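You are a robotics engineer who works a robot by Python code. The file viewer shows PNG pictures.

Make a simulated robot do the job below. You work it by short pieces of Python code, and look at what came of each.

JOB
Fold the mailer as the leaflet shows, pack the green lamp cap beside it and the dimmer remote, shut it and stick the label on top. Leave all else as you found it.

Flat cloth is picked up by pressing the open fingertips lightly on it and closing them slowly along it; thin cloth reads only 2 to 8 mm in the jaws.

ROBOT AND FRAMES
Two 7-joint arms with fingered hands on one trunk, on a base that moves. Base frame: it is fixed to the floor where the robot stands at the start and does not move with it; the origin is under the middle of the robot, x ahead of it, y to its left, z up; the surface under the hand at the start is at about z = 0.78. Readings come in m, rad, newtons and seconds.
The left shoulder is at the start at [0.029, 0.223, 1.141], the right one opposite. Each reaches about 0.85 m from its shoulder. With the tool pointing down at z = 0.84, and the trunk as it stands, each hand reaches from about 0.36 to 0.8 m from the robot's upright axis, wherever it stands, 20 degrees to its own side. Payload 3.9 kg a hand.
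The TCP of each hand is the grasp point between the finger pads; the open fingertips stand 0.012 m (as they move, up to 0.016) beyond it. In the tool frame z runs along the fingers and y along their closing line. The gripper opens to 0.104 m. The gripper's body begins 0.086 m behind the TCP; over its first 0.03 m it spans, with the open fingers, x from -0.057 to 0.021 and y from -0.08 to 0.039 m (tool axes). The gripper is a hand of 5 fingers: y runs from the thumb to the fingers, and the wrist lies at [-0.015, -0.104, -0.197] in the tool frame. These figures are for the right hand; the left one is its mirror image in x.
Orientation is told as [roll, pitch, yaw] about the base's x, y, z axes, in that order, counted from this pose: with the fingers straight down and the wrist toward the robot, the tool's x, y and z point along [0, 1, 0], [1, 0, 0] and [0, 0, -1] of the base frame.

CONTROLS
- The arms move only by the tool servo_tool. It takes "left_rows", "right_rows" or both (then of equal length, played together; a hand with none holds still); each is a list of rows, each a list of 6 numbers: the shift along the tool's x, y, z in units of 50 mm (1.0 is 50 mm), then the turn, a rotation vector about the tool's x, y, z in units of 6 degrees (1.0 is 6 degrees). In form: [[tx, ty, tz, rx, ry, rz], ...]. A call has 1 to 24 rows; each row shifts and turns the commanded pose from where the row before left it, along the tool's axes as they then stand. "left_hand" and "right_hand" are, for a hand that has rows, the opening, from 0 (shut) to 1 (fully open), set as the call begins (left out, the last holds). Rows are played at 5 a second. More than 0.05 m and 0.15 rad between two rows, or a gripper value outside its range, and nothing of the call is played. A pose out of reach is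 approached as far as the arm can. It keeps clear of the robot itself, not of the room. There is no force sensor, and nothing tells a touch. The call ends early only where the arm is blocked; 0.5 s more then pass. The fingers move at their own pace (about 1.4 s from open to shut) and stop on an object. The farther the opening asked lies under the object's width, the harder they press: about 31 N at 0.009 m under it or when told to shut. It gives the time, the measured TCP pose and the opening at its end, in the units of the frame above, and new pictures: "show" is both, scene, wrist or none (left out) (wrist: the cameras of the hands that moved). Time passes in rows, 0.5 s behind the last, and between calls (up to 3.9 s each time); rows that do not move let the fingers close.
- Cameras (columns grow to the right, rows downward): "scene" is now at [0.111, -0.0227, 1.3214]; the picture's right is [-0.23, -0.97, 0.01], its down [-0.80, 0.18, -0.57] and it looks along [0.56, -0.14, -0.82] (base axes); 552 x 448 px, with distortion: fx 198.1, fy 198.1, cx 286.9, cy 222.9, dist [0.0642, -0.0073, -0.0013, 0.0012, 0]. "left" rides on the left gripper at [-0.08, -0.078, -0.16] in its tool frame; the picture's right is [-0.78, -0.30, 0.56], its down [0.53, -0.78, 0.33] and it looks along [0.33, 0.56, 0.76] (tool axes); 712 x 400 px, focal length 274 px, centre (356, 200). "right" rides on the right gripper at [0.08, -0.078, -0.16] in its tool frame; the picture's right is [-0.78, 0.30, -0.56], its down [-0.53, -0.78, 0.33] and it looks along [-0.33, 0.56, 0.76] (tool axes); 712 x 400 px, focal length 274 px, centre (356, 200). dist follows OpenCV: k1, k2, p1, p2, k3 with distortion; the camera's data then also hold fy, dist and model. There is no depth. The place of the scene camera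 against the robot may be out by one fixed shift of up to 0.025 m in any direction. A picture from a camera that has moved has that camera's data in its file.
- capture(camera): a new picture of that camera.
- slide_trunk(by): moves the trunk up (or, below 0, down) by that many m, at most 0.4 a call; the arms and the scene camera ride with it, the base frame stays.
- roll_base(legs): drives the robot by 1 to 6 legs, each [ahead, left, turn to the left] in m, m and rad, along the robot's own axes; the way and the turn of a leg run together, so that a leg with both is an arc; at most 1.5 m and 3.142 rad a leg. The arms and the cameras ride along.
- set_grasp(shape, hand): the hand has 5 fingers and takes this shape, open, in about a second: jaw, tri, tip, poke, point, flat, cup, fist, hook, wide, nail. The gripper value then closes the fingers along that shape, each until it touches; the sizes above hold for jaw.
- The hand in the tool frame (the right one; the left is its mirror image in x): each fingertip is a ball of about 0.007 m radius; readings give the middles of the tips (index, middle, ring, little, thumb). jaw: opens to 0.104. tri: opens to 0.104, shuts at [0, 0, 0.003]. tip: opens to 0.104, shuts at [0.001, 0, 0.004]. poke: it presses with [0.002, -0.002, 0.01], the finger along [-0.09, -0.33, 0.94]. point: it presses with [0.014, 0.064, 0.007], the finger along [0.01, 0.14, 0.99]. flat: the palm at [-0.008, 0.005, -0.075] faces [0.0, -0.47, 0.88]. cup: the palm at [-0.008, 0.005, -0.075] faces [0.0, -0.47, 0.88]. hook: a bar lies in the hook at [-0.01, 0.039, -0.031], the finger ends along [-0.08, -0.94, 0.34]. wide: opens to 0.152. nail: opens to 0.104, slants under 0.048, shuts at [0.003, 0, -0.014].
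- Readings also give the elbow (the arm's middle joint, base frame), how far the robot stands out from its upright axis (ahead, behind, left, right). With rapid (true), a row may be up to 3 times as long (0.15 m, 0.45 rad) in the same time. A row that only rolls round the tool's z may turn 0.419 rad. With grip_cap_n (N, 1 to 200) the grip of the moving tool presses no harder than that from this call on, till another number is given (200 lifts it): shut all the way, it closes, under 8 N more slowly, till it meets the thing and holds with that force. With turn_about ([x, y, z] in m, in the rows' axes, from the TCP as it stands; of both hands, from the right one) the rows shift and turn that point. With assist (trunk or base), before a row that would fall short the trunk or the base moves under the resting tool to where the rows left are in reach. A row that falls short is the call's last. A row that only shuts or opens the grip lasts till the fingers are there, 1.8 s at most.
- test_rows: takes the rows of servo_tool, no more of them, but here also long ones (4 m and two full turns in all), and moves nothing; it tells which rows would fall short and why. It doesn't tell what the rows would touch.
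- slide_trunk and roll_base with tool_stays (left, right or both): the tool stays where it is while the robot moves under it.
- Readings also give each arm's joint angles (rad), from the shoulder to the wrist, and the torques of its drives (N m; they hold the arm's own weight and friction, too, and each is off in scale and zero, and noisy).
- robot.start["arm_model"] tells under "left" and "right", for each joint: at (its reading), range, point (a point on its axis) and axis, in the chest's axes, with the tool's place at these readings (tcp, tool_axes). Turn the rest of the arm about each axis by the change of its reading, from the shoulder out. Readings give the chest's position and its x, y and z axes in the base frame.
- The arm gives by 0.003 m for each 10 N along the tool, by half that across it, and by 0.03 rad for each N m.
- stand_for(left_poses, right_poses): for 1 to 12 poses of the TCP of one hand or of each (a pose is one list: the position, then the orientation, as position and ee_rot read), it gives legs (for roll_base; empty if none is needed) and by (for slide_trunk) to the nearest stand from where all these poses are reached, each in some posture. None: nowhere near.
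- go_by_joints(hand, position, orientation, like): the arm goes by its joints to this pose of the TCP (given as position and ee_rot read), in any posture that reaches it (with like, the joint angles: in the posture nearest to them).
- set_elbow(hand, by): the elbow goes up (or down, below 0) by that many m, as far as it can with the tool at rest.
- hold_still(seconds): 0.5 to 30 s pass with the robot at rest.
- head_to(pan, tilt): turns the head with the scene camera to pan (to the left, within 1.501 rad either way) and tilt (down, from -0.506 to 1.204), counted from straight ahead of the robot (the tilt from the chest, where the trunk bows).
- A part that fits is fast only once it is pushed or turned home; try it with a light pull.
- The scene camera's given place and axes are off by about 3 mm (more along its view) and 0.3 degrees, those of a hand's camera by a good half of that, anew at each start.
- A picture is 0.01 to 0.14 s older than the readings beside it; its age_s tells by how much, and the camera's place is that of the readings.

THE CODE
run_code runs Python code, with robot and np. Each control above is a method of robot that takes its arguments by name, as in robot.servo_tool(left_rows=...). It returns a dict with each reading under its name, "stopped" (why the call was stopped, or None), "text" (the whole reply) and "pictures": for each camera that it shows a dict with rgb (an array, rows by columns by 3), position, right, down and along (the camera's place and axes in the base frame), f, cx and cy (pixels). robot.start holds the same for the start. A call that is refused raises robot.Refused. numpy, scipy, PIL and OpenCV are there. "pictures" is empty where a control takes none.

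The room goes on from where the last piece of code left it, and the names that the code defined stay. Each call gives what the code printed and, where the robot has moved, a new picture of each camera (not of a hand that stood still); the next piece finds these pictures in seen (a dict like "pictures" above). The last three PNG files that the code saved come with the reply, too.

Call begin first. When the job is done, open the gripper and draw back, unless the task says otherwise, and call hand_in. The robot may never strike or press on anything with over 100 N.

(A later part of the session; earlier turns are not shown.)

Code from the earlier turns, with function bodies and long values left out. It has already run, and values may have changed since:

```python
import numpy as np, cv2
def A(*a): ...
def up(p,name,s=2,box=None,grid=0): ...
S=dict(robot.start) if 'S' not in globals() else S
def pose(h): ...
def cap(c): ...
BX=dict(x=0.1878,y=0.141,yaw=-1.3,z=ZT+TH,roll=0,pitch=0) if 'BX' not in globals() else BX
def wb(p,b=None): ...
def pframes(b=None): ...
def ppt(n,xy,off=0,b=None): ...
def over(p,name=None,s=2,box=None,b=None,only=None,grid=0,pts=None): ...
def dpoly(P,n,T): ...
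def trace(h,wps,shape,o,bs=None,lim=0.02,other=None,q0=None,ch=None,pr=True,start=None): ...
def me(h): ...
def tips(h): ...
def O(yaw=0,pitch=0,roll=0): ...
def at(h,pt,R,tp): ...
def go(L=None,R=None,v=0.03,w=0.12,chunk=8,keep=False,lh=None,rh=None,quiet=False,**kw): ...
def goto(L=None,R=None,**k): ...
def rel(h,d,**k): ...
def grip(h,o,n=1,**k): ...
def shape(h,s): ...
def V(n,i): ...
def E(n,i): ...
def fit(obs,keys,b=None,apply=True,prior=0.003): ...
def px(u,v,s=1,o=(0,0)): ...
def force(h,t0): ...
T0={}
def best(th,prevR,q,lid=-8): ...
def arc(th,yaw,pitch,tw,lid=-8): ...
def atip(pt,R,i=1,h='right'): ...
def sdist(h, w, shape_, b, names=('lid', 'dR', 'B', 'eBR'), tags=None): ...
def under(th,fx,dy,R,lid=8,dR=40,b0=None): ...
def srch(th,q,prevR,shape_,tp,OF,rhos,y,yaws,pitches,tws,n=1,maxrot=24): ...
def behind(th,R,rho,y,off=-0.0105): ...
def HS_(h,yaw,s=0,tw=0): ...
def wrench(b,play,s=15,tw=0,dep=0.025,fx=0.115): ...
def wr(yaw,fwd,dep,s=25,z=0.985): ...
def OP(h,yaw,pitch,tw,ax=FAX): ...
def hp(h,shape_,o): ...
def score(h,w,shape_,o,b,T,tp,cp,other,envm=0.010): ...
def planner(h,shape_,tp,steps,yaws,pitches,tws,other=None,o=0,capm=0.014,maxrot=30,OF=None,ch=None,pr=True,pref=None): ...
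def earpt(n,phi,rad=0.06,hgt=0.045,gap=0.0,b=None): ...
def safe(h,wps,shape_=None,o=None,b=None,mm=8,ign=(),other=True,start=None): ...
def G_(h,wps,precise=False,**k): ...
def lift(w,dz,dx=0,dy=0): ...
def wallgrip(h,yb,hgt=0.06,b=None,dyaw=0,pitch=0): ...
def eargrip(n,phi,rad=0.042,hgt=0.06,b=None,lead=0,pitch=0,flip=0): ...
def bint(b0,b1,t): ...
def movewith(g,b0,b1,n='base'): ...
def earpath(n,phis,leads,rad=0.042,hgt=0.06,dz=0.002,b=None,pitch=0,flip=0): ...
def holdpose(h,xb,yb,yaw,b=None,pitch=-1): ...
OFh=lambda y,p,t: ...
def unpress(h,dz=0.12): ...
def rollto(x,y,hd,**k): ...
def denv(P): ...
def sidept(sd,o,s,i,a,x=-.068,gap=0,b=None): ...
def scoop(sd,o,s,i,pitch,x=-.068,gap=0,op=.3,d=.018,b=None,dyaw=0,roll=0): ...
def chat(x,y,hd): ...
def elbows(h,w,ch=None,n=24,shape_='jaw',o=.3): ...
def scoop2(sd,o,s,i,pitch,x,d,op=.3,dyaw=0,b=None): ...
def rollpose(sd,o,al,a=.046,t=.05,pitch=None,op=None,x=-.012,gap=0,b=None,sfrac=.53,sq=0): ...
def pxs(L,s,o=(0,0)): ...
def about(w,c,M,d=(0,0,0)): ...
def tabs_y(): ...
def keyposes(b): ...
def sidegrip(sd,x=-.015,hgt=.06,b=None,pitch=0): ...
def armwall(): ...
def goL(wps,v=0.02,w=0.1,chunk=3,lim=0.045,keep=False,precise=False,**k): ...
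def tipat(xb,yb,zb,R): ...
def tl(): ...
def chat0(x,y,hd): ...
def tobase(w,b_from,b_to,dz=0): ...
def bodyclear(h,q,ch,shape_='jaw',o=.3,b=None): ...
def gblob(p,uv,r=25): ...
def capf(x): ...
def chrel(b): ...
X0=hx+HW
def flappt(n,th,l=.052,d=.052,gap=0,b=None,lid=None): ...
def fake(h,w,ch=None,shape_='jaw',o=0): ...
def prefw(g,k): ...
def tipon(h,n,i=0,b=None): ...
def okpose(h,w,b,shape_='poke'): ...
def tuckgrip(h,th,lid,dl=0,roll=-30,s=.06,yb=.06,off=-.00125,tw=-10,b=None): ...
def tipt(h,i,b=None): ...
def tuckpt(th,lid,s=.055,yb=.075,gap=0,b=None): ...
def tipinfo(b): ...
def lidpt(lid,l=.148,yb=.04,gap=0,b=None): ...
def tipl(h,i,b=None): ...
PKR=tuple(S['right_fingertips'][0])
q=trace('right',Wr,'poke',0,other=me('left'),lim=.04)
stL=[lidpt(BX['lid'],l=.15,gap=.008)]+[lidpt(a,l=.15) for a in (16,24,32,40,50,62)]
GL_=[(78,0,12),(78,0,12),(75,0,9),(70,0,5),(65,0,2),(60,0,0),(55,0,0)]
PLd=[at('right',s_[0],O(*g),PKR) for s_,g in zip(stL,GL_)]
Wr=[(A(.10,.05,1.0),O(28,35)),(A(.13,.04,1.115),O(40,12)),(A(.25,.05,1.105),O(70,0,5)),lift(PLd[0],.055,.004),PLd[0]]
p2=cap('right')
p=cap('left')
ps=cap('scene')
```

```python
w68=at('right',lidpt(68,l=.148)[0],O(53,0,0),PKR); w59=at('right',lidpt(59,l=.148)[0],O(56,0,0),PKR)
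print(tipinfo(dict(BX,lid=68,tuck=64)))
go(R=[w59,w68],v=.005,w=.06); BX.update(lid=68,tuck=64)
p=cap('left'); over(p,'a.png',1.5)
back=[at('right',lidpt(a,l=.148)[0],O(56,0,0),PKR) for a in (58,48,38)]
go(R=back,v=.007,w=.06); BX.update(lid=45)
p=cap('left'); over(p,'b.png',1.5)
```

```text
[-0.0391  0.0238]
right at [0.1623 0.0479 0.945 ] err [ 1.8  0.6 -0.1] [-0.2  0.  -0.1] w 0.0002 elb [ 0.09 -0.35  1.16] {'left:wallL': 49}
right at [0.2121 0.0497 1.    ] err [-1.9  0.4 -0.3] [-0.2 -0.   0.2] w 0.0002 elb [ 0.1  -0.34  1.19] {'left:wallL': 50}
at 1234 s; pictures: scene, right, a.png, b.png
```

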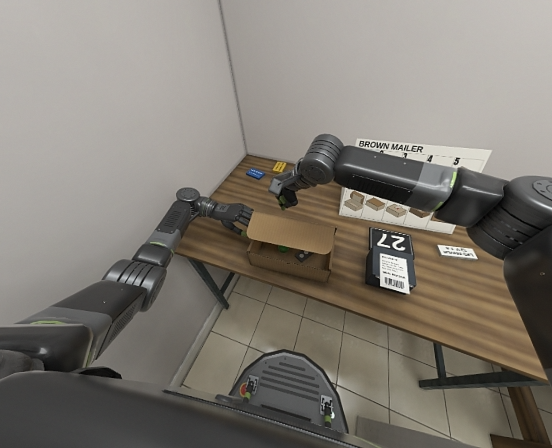

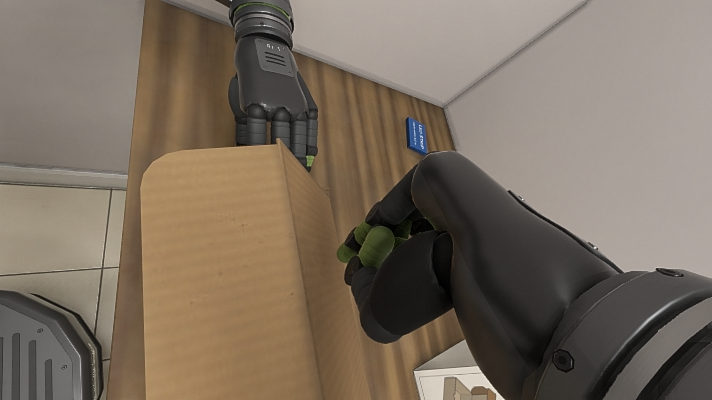

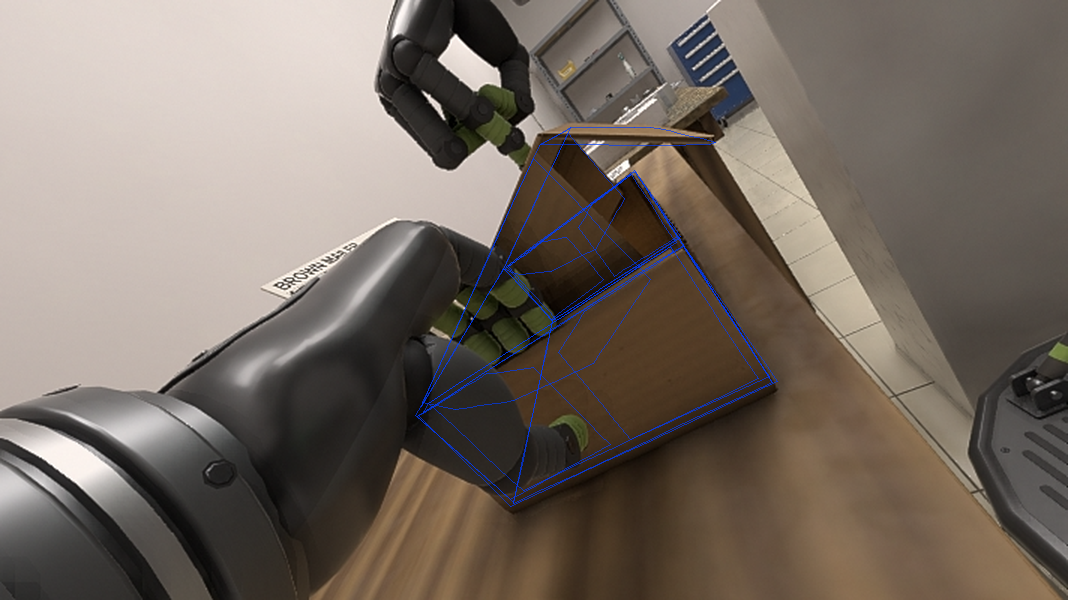

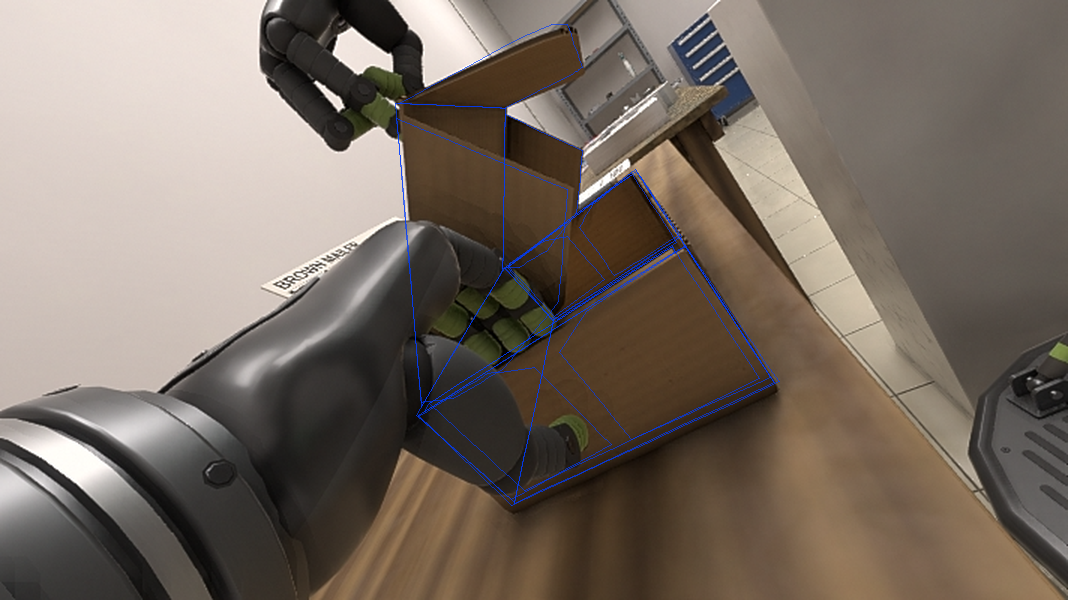

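```python
BX.update(lid=45,tuck=65.5)
PKR=tuple(S['right_fingertips'][0])
seqC=[(65.5,45,.05,.008),(66,45,.05,0),(78,50,.05,0),(90,54,.049,0),(100,57,.048,0),(106,59,.047,0)]
st_=[tuckpt(a,l_,s,yb=.07,gap=g) for a,l_,s,g in seqC]
GC=[(26,30,0),(26,31,0),(26,38,0),(25,45,0),(23,51,0),(22,55,0)]
P_=[at('right',s_[0],O(*g),PKR) for s_,g in zip(st_,GC)]
for s_ in st_: print(tipinfo(s_[1]))
Wr=[(A(.2,.055,1.035),O(50,5)),(A(.14,.07,1.03),O(30,25)),P_[0]]
q=trace('right',Wr,'poke',0,other=me('left'),lim=.025)
trace('right',P_,'poke',0,bs=[s_[1] for s_ in st_],other=me('left'),q0=q,start=P_[0],lim=.025)
safe('right',Wr,mm=3); go(R=Wr[:2],v=.02); goto(R=Wr[2:],v=.012)
go(R=P_[1:4],v=.005,w=.05); BX.update(tuck=90,lid=54)
p=cap('left'); over(p,'a.png',1.5)
p2=cap('right'); over(p2,'b.png',1.2); print(tipt('right',0))
```

```text
[-0.0119  0.1052]
[-0.0117  0.1045]
[-0.0124  0.0724]
[-0.0055  0.0464]
[0.0042 0.029 ]
[0.0111 0.0195]
0 [0.2   0.055 1.035] e 0.000 m 0.67 [ 1.5  0.3 -1.5  1.7  1.1 -1.   0.8] {'lid:fing': 25}
1 [0.14 0.07 1.03] e 0.000 m 0.46 [ 1.4  0.2 -1.6  2.1  0.3 -1.5  1.5] {'lid:fing': 23, 'tuck:fing': 22}
2 [0.123 0.076 1.003] e 0.000 m 0.41 [ 1.4  0.1 -1.7  2.1  0.1 -1.6  1.6] {'tuck:fing': 8}
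0 [0.123 0.076 1.003] e 0.000 m 0.41 [ 1.4  0.1 -1.7  2.1  0.1 -1.6  1.6] {'tuck:fing': 8}
1 [0.125 0.076 0.994] e 0.000 m 0.42 [ 1.3  0.1 -1.7  2.   0.1 -1.6  1.6] {'tuck:fing': 0, 'tuck:curl': 24, 'tuck:thumb': 18}
2 [0.118 0.076 0.969] e 0.000 m 0.39 [ 1.3  0.1 -1.9  2.  -0.2 -1.6  1.7] {'tuck:fing': -1, 'tuck:curl': 19, 'tuck:thumb': 21}
3 [0.118 0.076 0.949] e 0.000 m 0.35 [ 1.2  0.1 -2.   2.  -0.4 -1.7  1.8] {'lid:curl': 17, 'tuck:fing': -2, 'tuck:curl': 15, 'tuck:thumb': 23}
4 [0.121 0.076 0.935] e 0.000 m 0.30 [ 1.2  0.  -2.   1.9 -0.5 -1.7  1.9] {'lid:curl': 12, 'tuck:fing': -3, 'tuck:curl': 10}
5 [0.123 0.076 0.927] e 0.000 m 0.27 [ 1.1  0.  -2.1  1.8 -0.6 -1.7  1.9] {'lid:curl': 9, 'tuck:fing': -4, 'tuck:curl': 7}
right at [0.1411 0.0696 1.027 ] err [ 1.1 -0.4 -3. ] [0.2 0.1 0.1] w 0.0002 elb [ 0.09 -0.32  1.16] {'left:wallL': 50}
right at [0.1218 0.077  1.0051] err [-0.8  0.8  2.6] [-0.2 -0.1 -0.2] w 0.0002 elb [ 0.09 -0.29  1.13] {'left:wallL': 50}
right at [0.1191 0.0749 0.9498] err [ 1.3 -0.8  0.6] [ 0.1 -0.4  0.1] w 0.0002 elb [ 0.07 -0.29  1.09] {'left:wallL': 48}
[ 0.045   0.0692 -0.0082]
at 1242 s; pictures: scene, right, a.png, b.png
```

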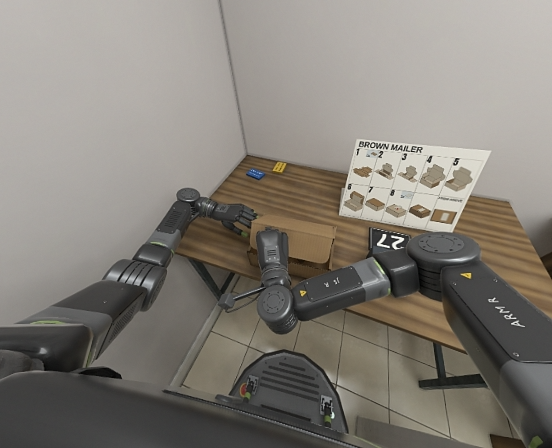

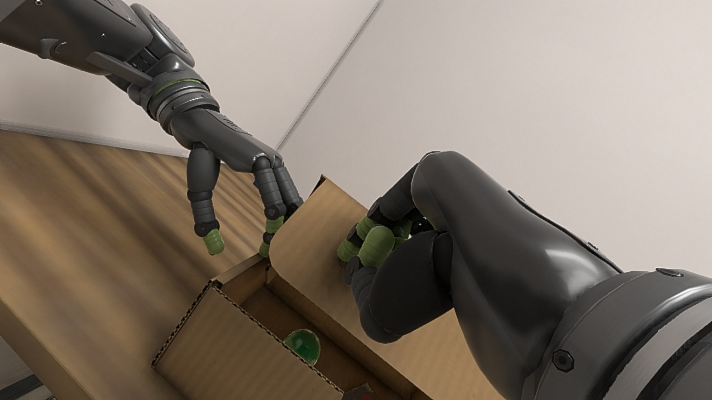

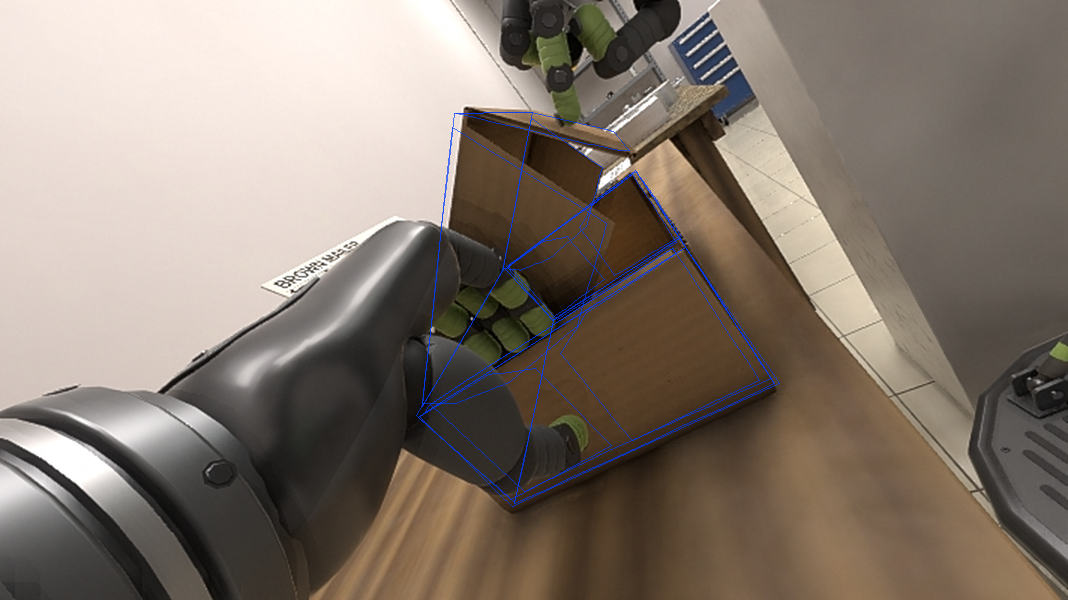

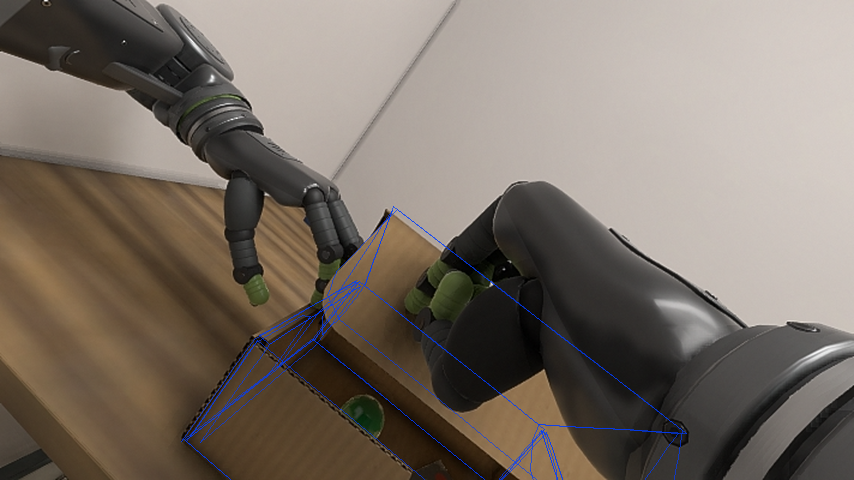

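```python
fit([(p,V('lid',2),px(468,111,1.5)),(p,V('dL',4),px(613,222,1.5)),(p,V('tuck',3),px(632,157,1.5)),(p2,V('lid',2),px(388,212,1.2)),(p2,E('tuck',3),px(400,398,1.2)),(p2,E('tuck',3),px(470,462,1.2))],['lid','tuck'])
c=tipt('right',0); print(c,tipinfo(BX))
PKR=tuple(S['right_fingertips'][0])
st_=[tuckpt(a,l_,s,yb=c[1]) for a,l_,s in [(98,57,c[0]-.001),(107,58,c[0]-.002)]]
P_=[at('right',s_[0],O(*g),PKR) for s_,g in zip(st_,[(23,51,0),(22,56,0)])]
trace('right',P_,'poke',0,bs=[s_[1] for s_ in st_],other=me('left'),lim=.025)
go(R=P_,v=.004,w=.05); BX.update(tuck=107,lid=58)
p=cap('left'); over(p,'a.png',3,(280,40,520,240))
p2=cap('right'); over(p2,'b.png',1.5); print(tipt('right',0))
```

```text
fit {'lid': 57.0, 'tuck': 93.1} res px [ 4.8  8.7 10.8  3.   2.6  5.8]
[ 0.035   0.0692 -0.0122] [-0.0041  0.0341]
0 [0.124 0.075 0.947] e 0.000 m 0.31 [ 1.2  0.1 -2.   1.9 -0.5 -1.7  1.8] {'lid:fing': 23, 'lid:curl': 15, 'tuck:fing': -2, 'tuck:curl': 14}
1 [0.127 0.075 0.941] e 0.000 m 0.27 [ 1.1  0.  -2.1  1.8 -0.6 -1.7  1.9] {'lid:fing': 21, 'lid:curl': 12, 'tuck:fing': -2, 'tuck:curl': 11}
right at [0.1253 0.076  0.9407] err [-1.7  0.8 -0.3] [-0.1  0.2  0.5] w 0.0002 elb [ 0.04 -0.29  1.04] {'left:wallL': 49}
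[ 0.0368  0.0697 -0.0138]
at 1244 s; pictures: scene, right, a.png, b.png
```

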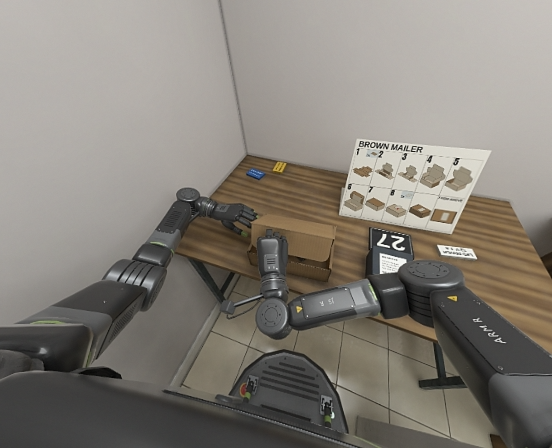

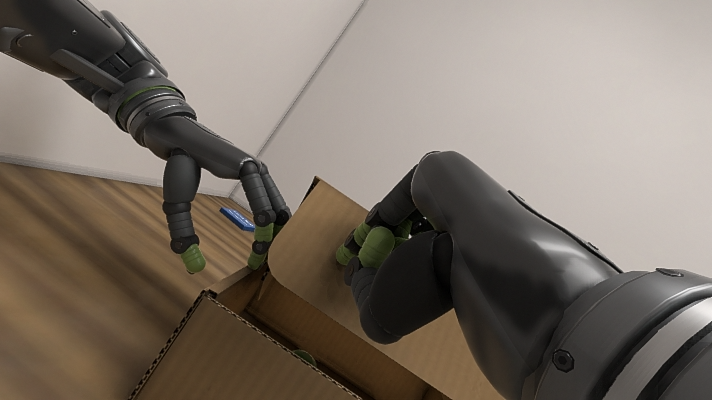

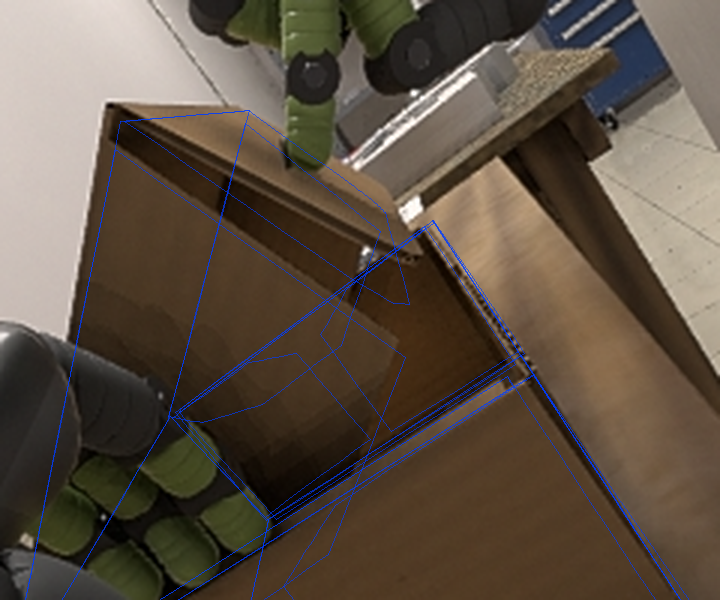

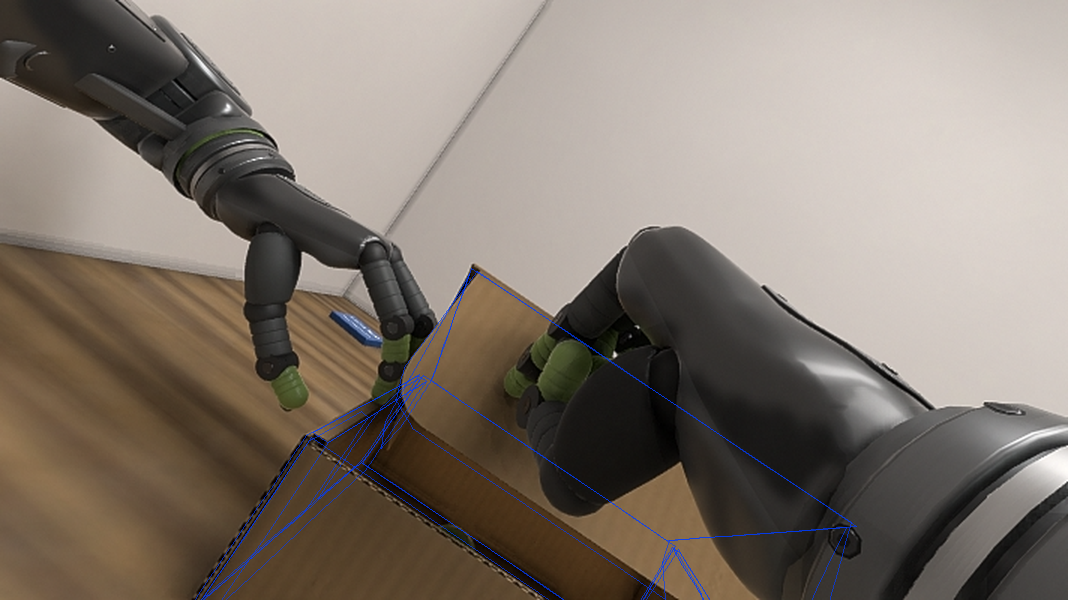

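```python
o_=(280,40)
fit([(p,V('lid',2),px(112,112,3,o_)),(p,V('dL',4),px(400,342,3,o_)),(p,E('tuck',6),px(300,210,3,o_)),(p,V('tuck',4),px(419,259,3,o_)),(p2,V('lid',2),px(474,268,1.5))],['lid','tuck'])
c=tipt('right',0); print(c,tipinfo(BX)); over(p,'a.png',3,(280,40,520,240))
```

```text
fit {'lid': 56.9, 'tuck': 99.9} res px [2.2 2.2 0.3 1.3 2.6]
[ 0.0416  0.0697 -0.009 ] [0.0041 0.0294]
at 1244 s; pictures: a.png
```

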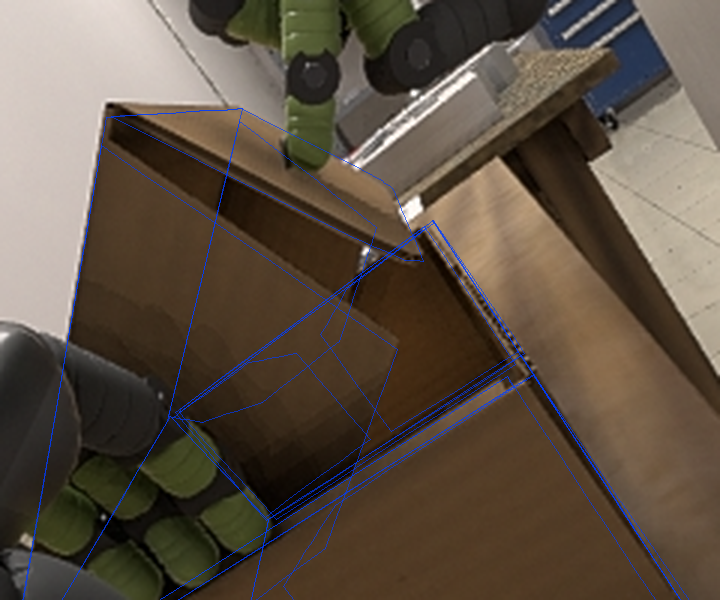

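```python
def stepto(list_,G,v=.004):
    c=tipt('right',0); tp=tuple(S['right_fingertips'][0])
    s_=[tuckpt(a,l_,c[0],yb=c[1],gap=-(c[2]+.0095)) for a,l_ in list_]
    P=[at('right',x[0],O(*g),tp) for x,g in zip(s_,G)]
    trace('right',P,'poke',0,bs=[x[1] for x in s_],other=me('left'),lim=.015)
    go(R=P,v=v,w=.05); BX.update(tuck=list_[-1][0],lid=list_[-1][1]); print(tipinfo(BX))
stepto([(105,59),(107.5,62.5)],[(22,58,0),(22,60,0)])
p=cap('left'); over(p,'a.png',3,(280,40,520,240))
p2=cap('right'); up(p2,'b.png',1.5); print(tipt('right',0))
```

```text
0 [0.126 0.076 0.933] e 0.000 m 0.36 [ 1.   0.1 -2.   1.8 -0.8 -1.7  1.8] {'lid:curl': 10, 'tuck:fing': -5, 'tuck:curl': 8}
1 [0.124 0.076 0.922] e 0.000 m 0.35 [ 1.   0.1 -2.   1.7 -0.8 -1.7  1.8] {'lid:curl': 6, 'tuck:fing': -6, 'tuck:curl': 5}
right at [0.1243 0.075  0.9215] err [ 0.1 -0.8 -0.2] [-0.2  0.  -0.1] w 0.0002 elb [ 0.03 -0.3   1.01] {'left:wallL': 50}
[0.0122 0.0086]
[ 0.0359  0.0688 -0.0046]
at 1245 s; pictures: scene, right, a.png, b.png
```

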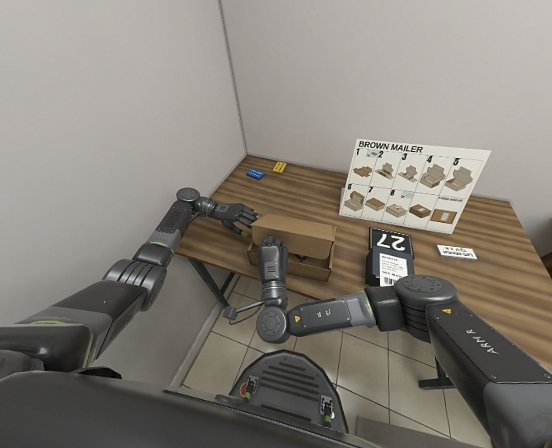

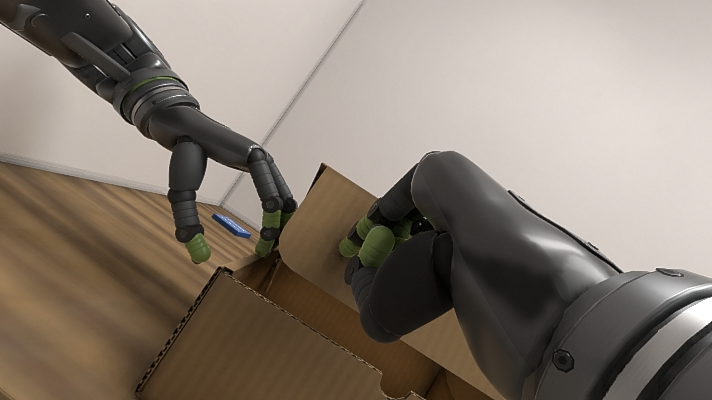

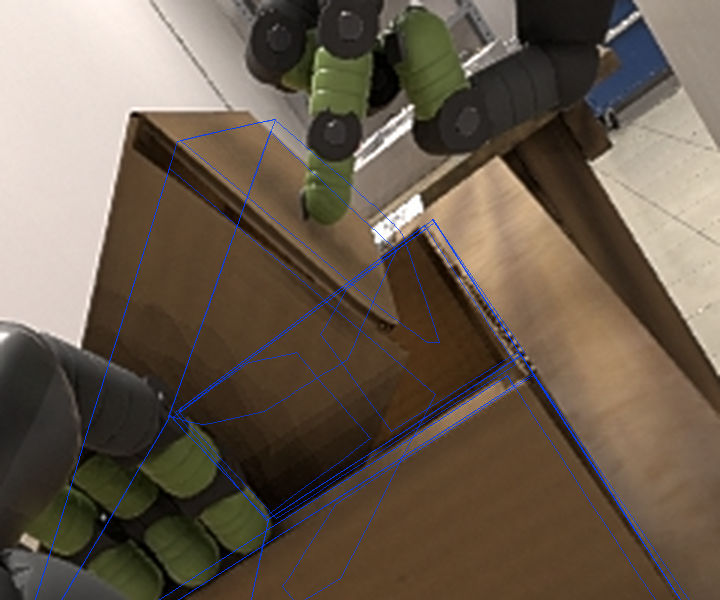

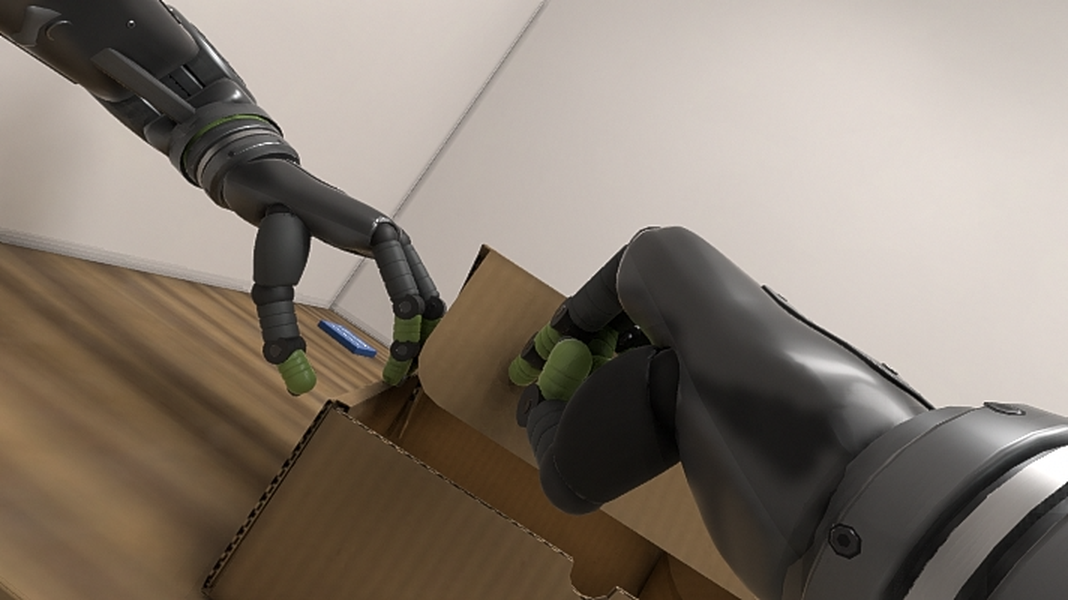

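```python
fit([(p,V('lid',2),px(136,120,3,o_)),(p,V('dL',4),px(408,355,3,o_)),(p,E('tuck',6),px(300,256,3,o_)),(p,V('tuck',4),px(392,328,3,o_)),(p2,V('lid',2),px(486,248,1.5))],['lid','tuck'])
c=tipt('right',0); print(c,tipinfo(BX),S['right_fingertips'][0],wb(tips('right')[0])); over(p,'a.png',3,(280,40,520,240)); over(p2,'b.png',1.5)
```

```text
fit {'lid': 58.7, 'tuck': 111.8} res px [2.3 2.4 2.  1.7 2.6]
[ 0.0464  0.0688 -0.0087] [0.019 0.018] [0.0011, 0.0046, 0.0038] [-0.0674  0.0688  0.1406]
at 1245 s; pictures: a.png, b.png
```

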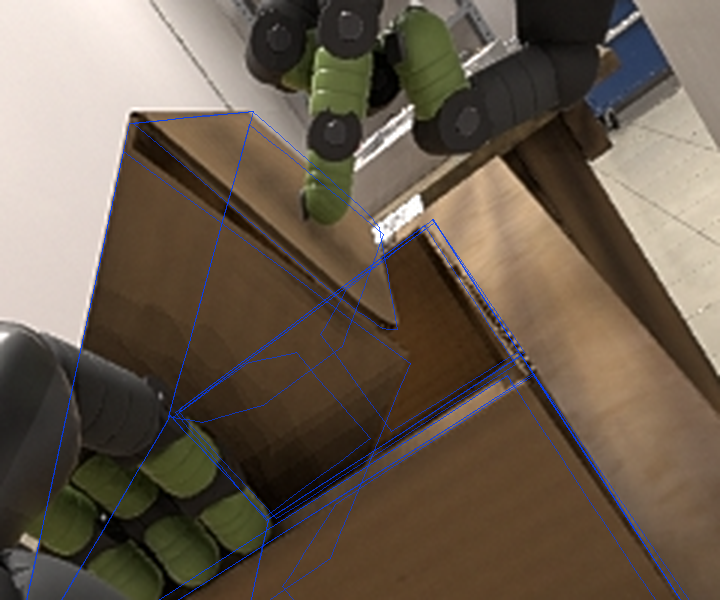

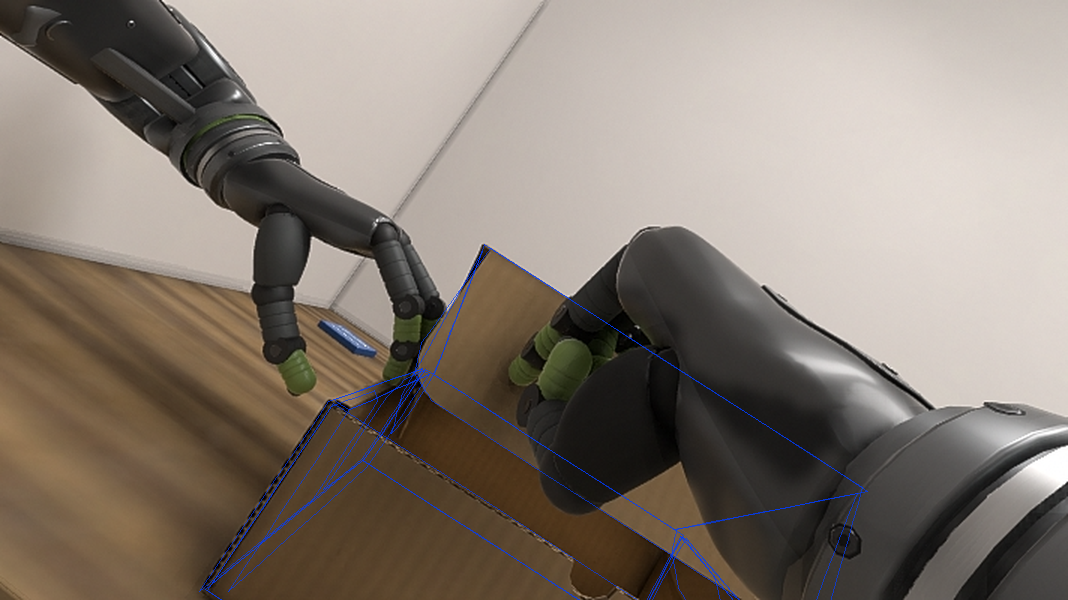

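```python
stepto([(108.5,62),(106.5,66)],[(22,60,0),(22,61,0)],v=.004)
p=cap('left'); over(p,'a.png',3,(280,40,520,240))
p2=cap('right'); up(p2,'b.png',1.5); print(tipt('right',0))
```

```text
0 [0.119 0.075 0.913] e 0.000 m 0.39 [ 0.9  0.1 -2.   1.7 -0.9 -1.6  1.8] {'lid:curl': 11, 'tuck:fing': -2, 'tuck:curl': 8}
1 [0.115 0.075 0.902] e 0.000 m 0.38 [ 0.9  0.1 -2.   1.7 -0.9 -1.6  1.8] {'lid:curl': 10, 'tuck:fing': -2, 'tuck:curl': 7}
right at [0.1161 0.0761 0.9025] err [1.3 1.5 0.3] [ 0.2  0.1 -0.2] w 0.0002 elb [ 0.01 -0.3   1.  ] {'left:wallL': 50}
[ 0.0106 -0.0013]
[ 0.0484  0.0705 -0.0095]
at 1247 s; pictures: scene, right, a.png, b.png
```

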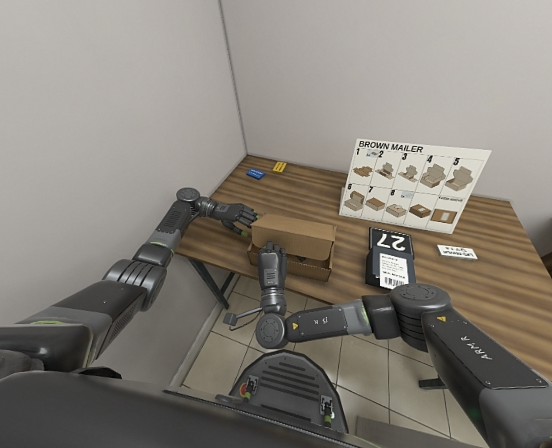

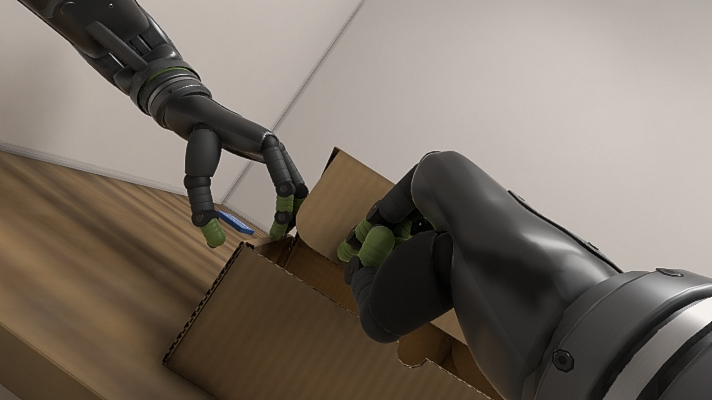

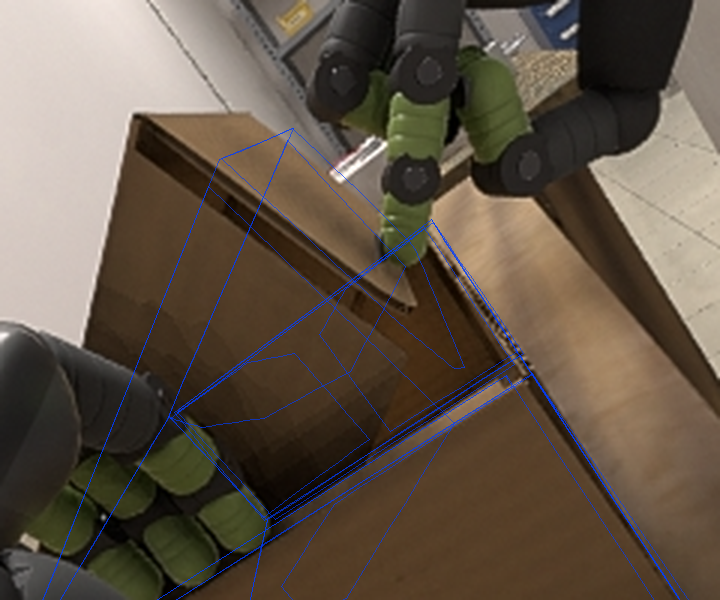

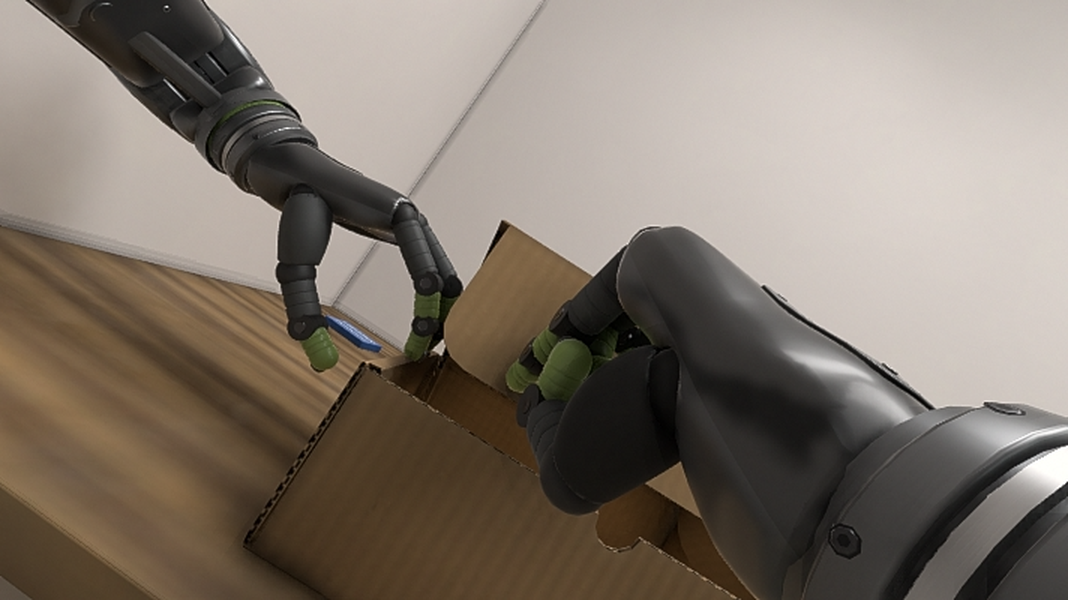

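```python
BX.update(tuck=108,lid=58.7); c=tipt('right',0); print(c)
tp=tuple(S['right_fingertips'][0])
s_=[tuckpt(a,l_,s,yb=c[1],gap=g) for a,l_,s,g in [(100,57,.062,0),(88,53,.058,0),(76,48,.056,0),(68,45,.056,.012)]]
P=[at('right',x[0],O(*g),tp) for x,g in zip(s_,[(22,57,0),(22,50,0),(22,42,0),(22,34,0)])]
go(R=P,v=.007,w=.06)
rel('right',(-.025,-.01,.04),v=.02)
shape('right','jaw'); grip('right',.41,2,grip_cap_n=20); print(S['right_fingertips'],S['right_width'])
BX.update(tuck=73,lid=45)
p=cap('left'); over(p,'a.png',1.5)
p2=cap('right'); over(p2,'b.png',1.2)
```

```text
[ 0.0701  0.0705 -0.01  ]
right at [0.1111 0.0742 0.9995] err [-1.8 -1.8 -0.6] [ 0.1 -0.2  0.3] w 0.0002 elb [ 0.05 -0.29  1.04] {'left:wallL': 50}
right at [0.0866 0.0663 1.0383] err [ 0.5  2.1 -1.2] [ 0.  -0.1 -0.2] w 0.0002 elb [ 0.05 -0.28  1.06] {'left:wallL': 50}
[[0.0062, 0.028, 0.0041], [-0.0112, 0.028, 0.004], [-0.0282, 0.0298, 0.0004], [-0.0425, 0.0304, -0.0122], [0.0003, -0.0291, 0.003]] 0.0422
at 1255 s; pictures: scene, right, a.png, b.png
```

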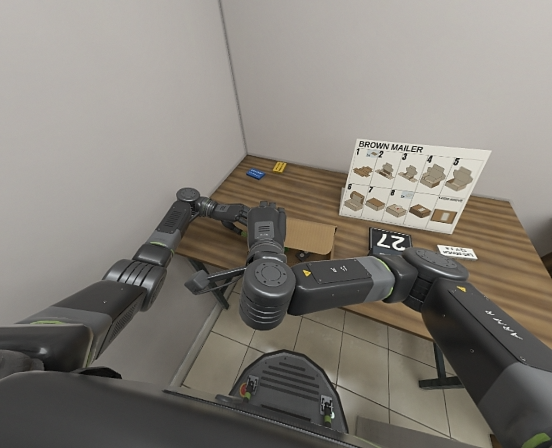

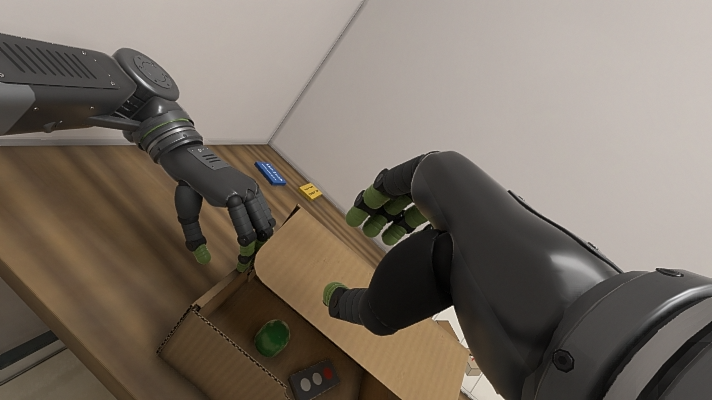

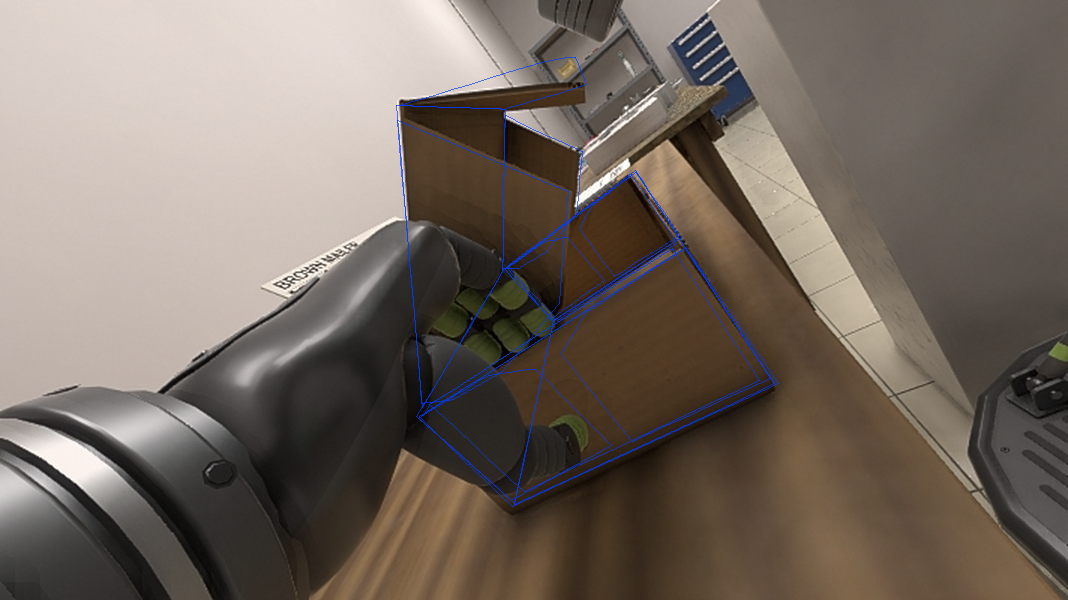

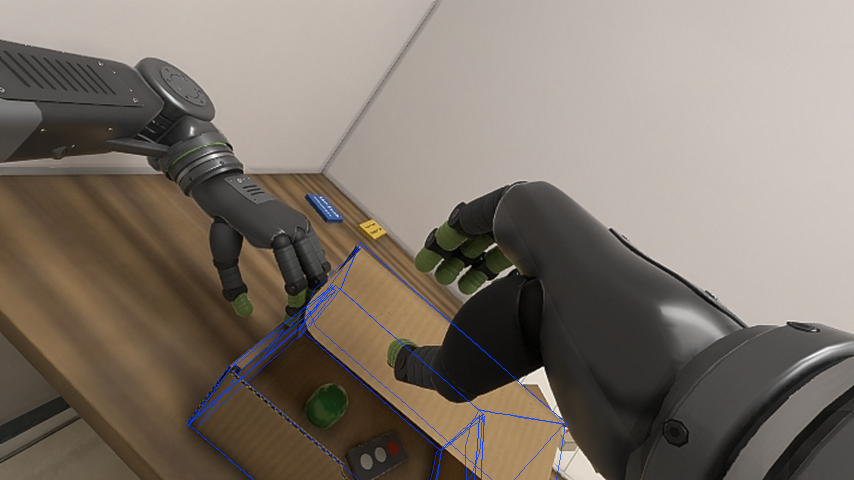

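```python
fit([(p,V('lid',2),px(403,104,1.5)),(p,V('dL',4),px(574,191,1.5)),(p,V('tuck',4),px(583,85,1.5)),(p,V('tuck',3),px(585,102,1.5)),(p2,V('lid',2),px(358,247,1.2)),(p2,E('tuck',3),px(400,414,1.2))],['lid','tuck'])
FT=np.array(S['right_fingertips'])
def wedge(th,lid,s=.042,gap=0,tg=0,yb=.06,dyaw=6):
    pt,b,_=tuckpt(th,lid,s,yb,gap=tg); T=pframes(b)
    for pit in np.arange(80,-20,-.25):
        R=O(b['yaw']+dyaw,pit); w=(pt-R@FT[4],R); F=w[0]+FT[:3]@R.T
        d=np.minimum(dpoly(F,'lid',T),dpoly(F,'tuck',T)).min()-.007
        if d<=gap: break
    l=((F-T['lid'][0])@T['lid'][1])[:,0]-X0
    return w,b,pit,l.round(3)
seqW=[(BX['tuck'],45,.045,.012,.008),(BX['tuck'],45,.045,.008,0),(90,50.5,.044,.005,0),(99,55,.043,.002,0),(104.5,59,.042,0,0),(105.5,64,.042,0,0),(105,69,.042,0,0),(103,73,.042,0,0)]
WD=[wedge(*s_) for s_ in seqW]
for w in WD: print(w[1]['tuck'],w[1]['lid'],w[2],w[3],tipinfo(w[1]))
trace('right',[w[0] for w in WD],'jaw',.41,bs=[w[1] for w in WD],other=me('left'),lim=.02)
```

```text
fit {'lid': 45.9, 'tuck': 80.3} res px [1.3 2.5 1.  3.7 2.1 0.7]
80.3 45 33.0 [0.186 0.185 0.187] [-0.0038  0.086 ]
80.3 45 36.0 [0.181 0.18  0.182] [-0.0038  0.086 ]
90 50.5 45.0 [0.177 0.176 0.178] [-0.0023  0.0576]
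99 55 41.25 [0.162 0.161 0.162] [0.0041 0.0358]
104.5 59 35.0 [0.148 0.147 0.148] [0.0091 0.0203]
105.5 64 39.75 [0.147 0.146 0.147] [0.0093 0.005 ]
105 69 44.5 [0.147 0.146 0.147] [ 0.0088 -0.0097]
103 73 48.5 [0.149 0.147 0.148] [ 0.0071 -0.0212]
0 [0.15  0.072 1.007] e 0.000 m 0.16 [ 1.  -0.  -1.5  1.9 -0.2 -1.8  1.4] {'lid:fing': 12, 'tuck:fing': 12, 'tuck:thumb': 8}
1 [0.153 0.072 1.001] e 0.000 m 0.18 [ 1.  -0.  -1.5  1.9 -0.3 -1.8  1.4] {'lid:fing': 8, 'tuck:fing': 8, 'tuck:thumb': 0}
2 [0.145 0.071 0.983] e 0.000 m 0.18 [ 1.  -0.  -1.7  1.8 -0.5 -1.8  1.5] {'lid:fing': 5, 'tuck:fing': 6, 'tuck:thumb': 0}
3 [0.145 0.072 0.964] e 0.000 m 0.20 [ 1.  -0.  -1.7  1.8 -0.4 -1.8  1.5] {'lid:fing': 2, 'tuck:fing': 7, 'tuck:thumb': 0}
4 [0.146 0.072 0.949] e 0.000 m 0.24 [ 1.  -0.  -1.6  1.8 -0.3 -1.8  1.5] {'lid:fing': 0, 'tuck:fing': 13, 'tuck:thumb': 0}
5 [0.141 0.072 0.936] e 0.000 m 0.23 [ 0.9 -0.  -1.7  1.8 -0.4 -1.8  1.6] {'lid:fing': 0, 'tuck:fing': 14, 'tuck:thumb': 0}
6 [0.136 0.071 0.923] e 0.000 m 0.23 [ 0.9 -0.  -1.8  1.7 -0.5 -1.8  1.6] {'lid:fing': 0, 'tuck:fing': 14, 'tuck:thumb': 0}
7 [0.131 0.071 0.913] e 0.000 m 0.22 [ 0.9 -0.  -1.8  1.7 -0.6 -1.8  1.7] {'F:thumb': 11, 'lid:fing': 0, 'tuck:fing': 13, 'tuck:thumb': 0}
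at 1255 s; pictures: none, as the robot has not moved
```

```python
WD=[wedge(*s_,dyaw=10) for s_ in seqW]
for i,pit in ((0,36),(1,38),(2,43)):
    pt,b,_=tuckpt(seqW[i][0],seqW[i][1],seqW[i][2],.06,gap=seqW[i][4]); R=O(b['yaw']+10,max(pit,WD[i][2])); WD[i]=((pt-R@FT[4],R),b,pit,None)
pre=lift(WD[0][0],.02,-.01)
safe('right',[pre,WD[0][0]],mm=3); go(R=[pre],v=.02); goto(R=[WD[0][0]],v=.01)
go(R=[w[0] for w in WD[1:5]],v=.004,w=.04,chunk=12); BX.update(tuck=104.5,lid=59)
p=cap('left'); over(p,'a.png',3,(280,40,520,240))
p2=cap('right'); up(p2,'b.png',1.2); print(tipt('right',4),tipl('right',0),tipl('right',1))
```

```text
right at [0.1391 0.0724 1.0278] err [ 0.1 -1.1 -0. ] [-0.3  0.1  0.1] w 0.0422 elb [ 0.05 -0.26  1.06] {'left:wallL': 50}
right at [0.1477 0.0748 1.0094] err [-1.3  1.3  1.6] [ 0.1  0.3 -0. ] w 0.0422 elb [ 0.05 -0.27  1.05] {'left:wallL': 50}
right at [0.1451 0.0743 0.9498] err [-0.7  0.9  0.3] [-0.  -0.1 -0.3] w 0.0433 elb [ 0.03 -0.28  1.03] {'left:wallL': 50}
[ 0.0429  0.0602 -0.0106] [ 0.1508  0.0748 -0.0094] [ 0.1485  0.0576 -0.0111]
at 1263 s; pictures: scene, right, a.png, b.png
```

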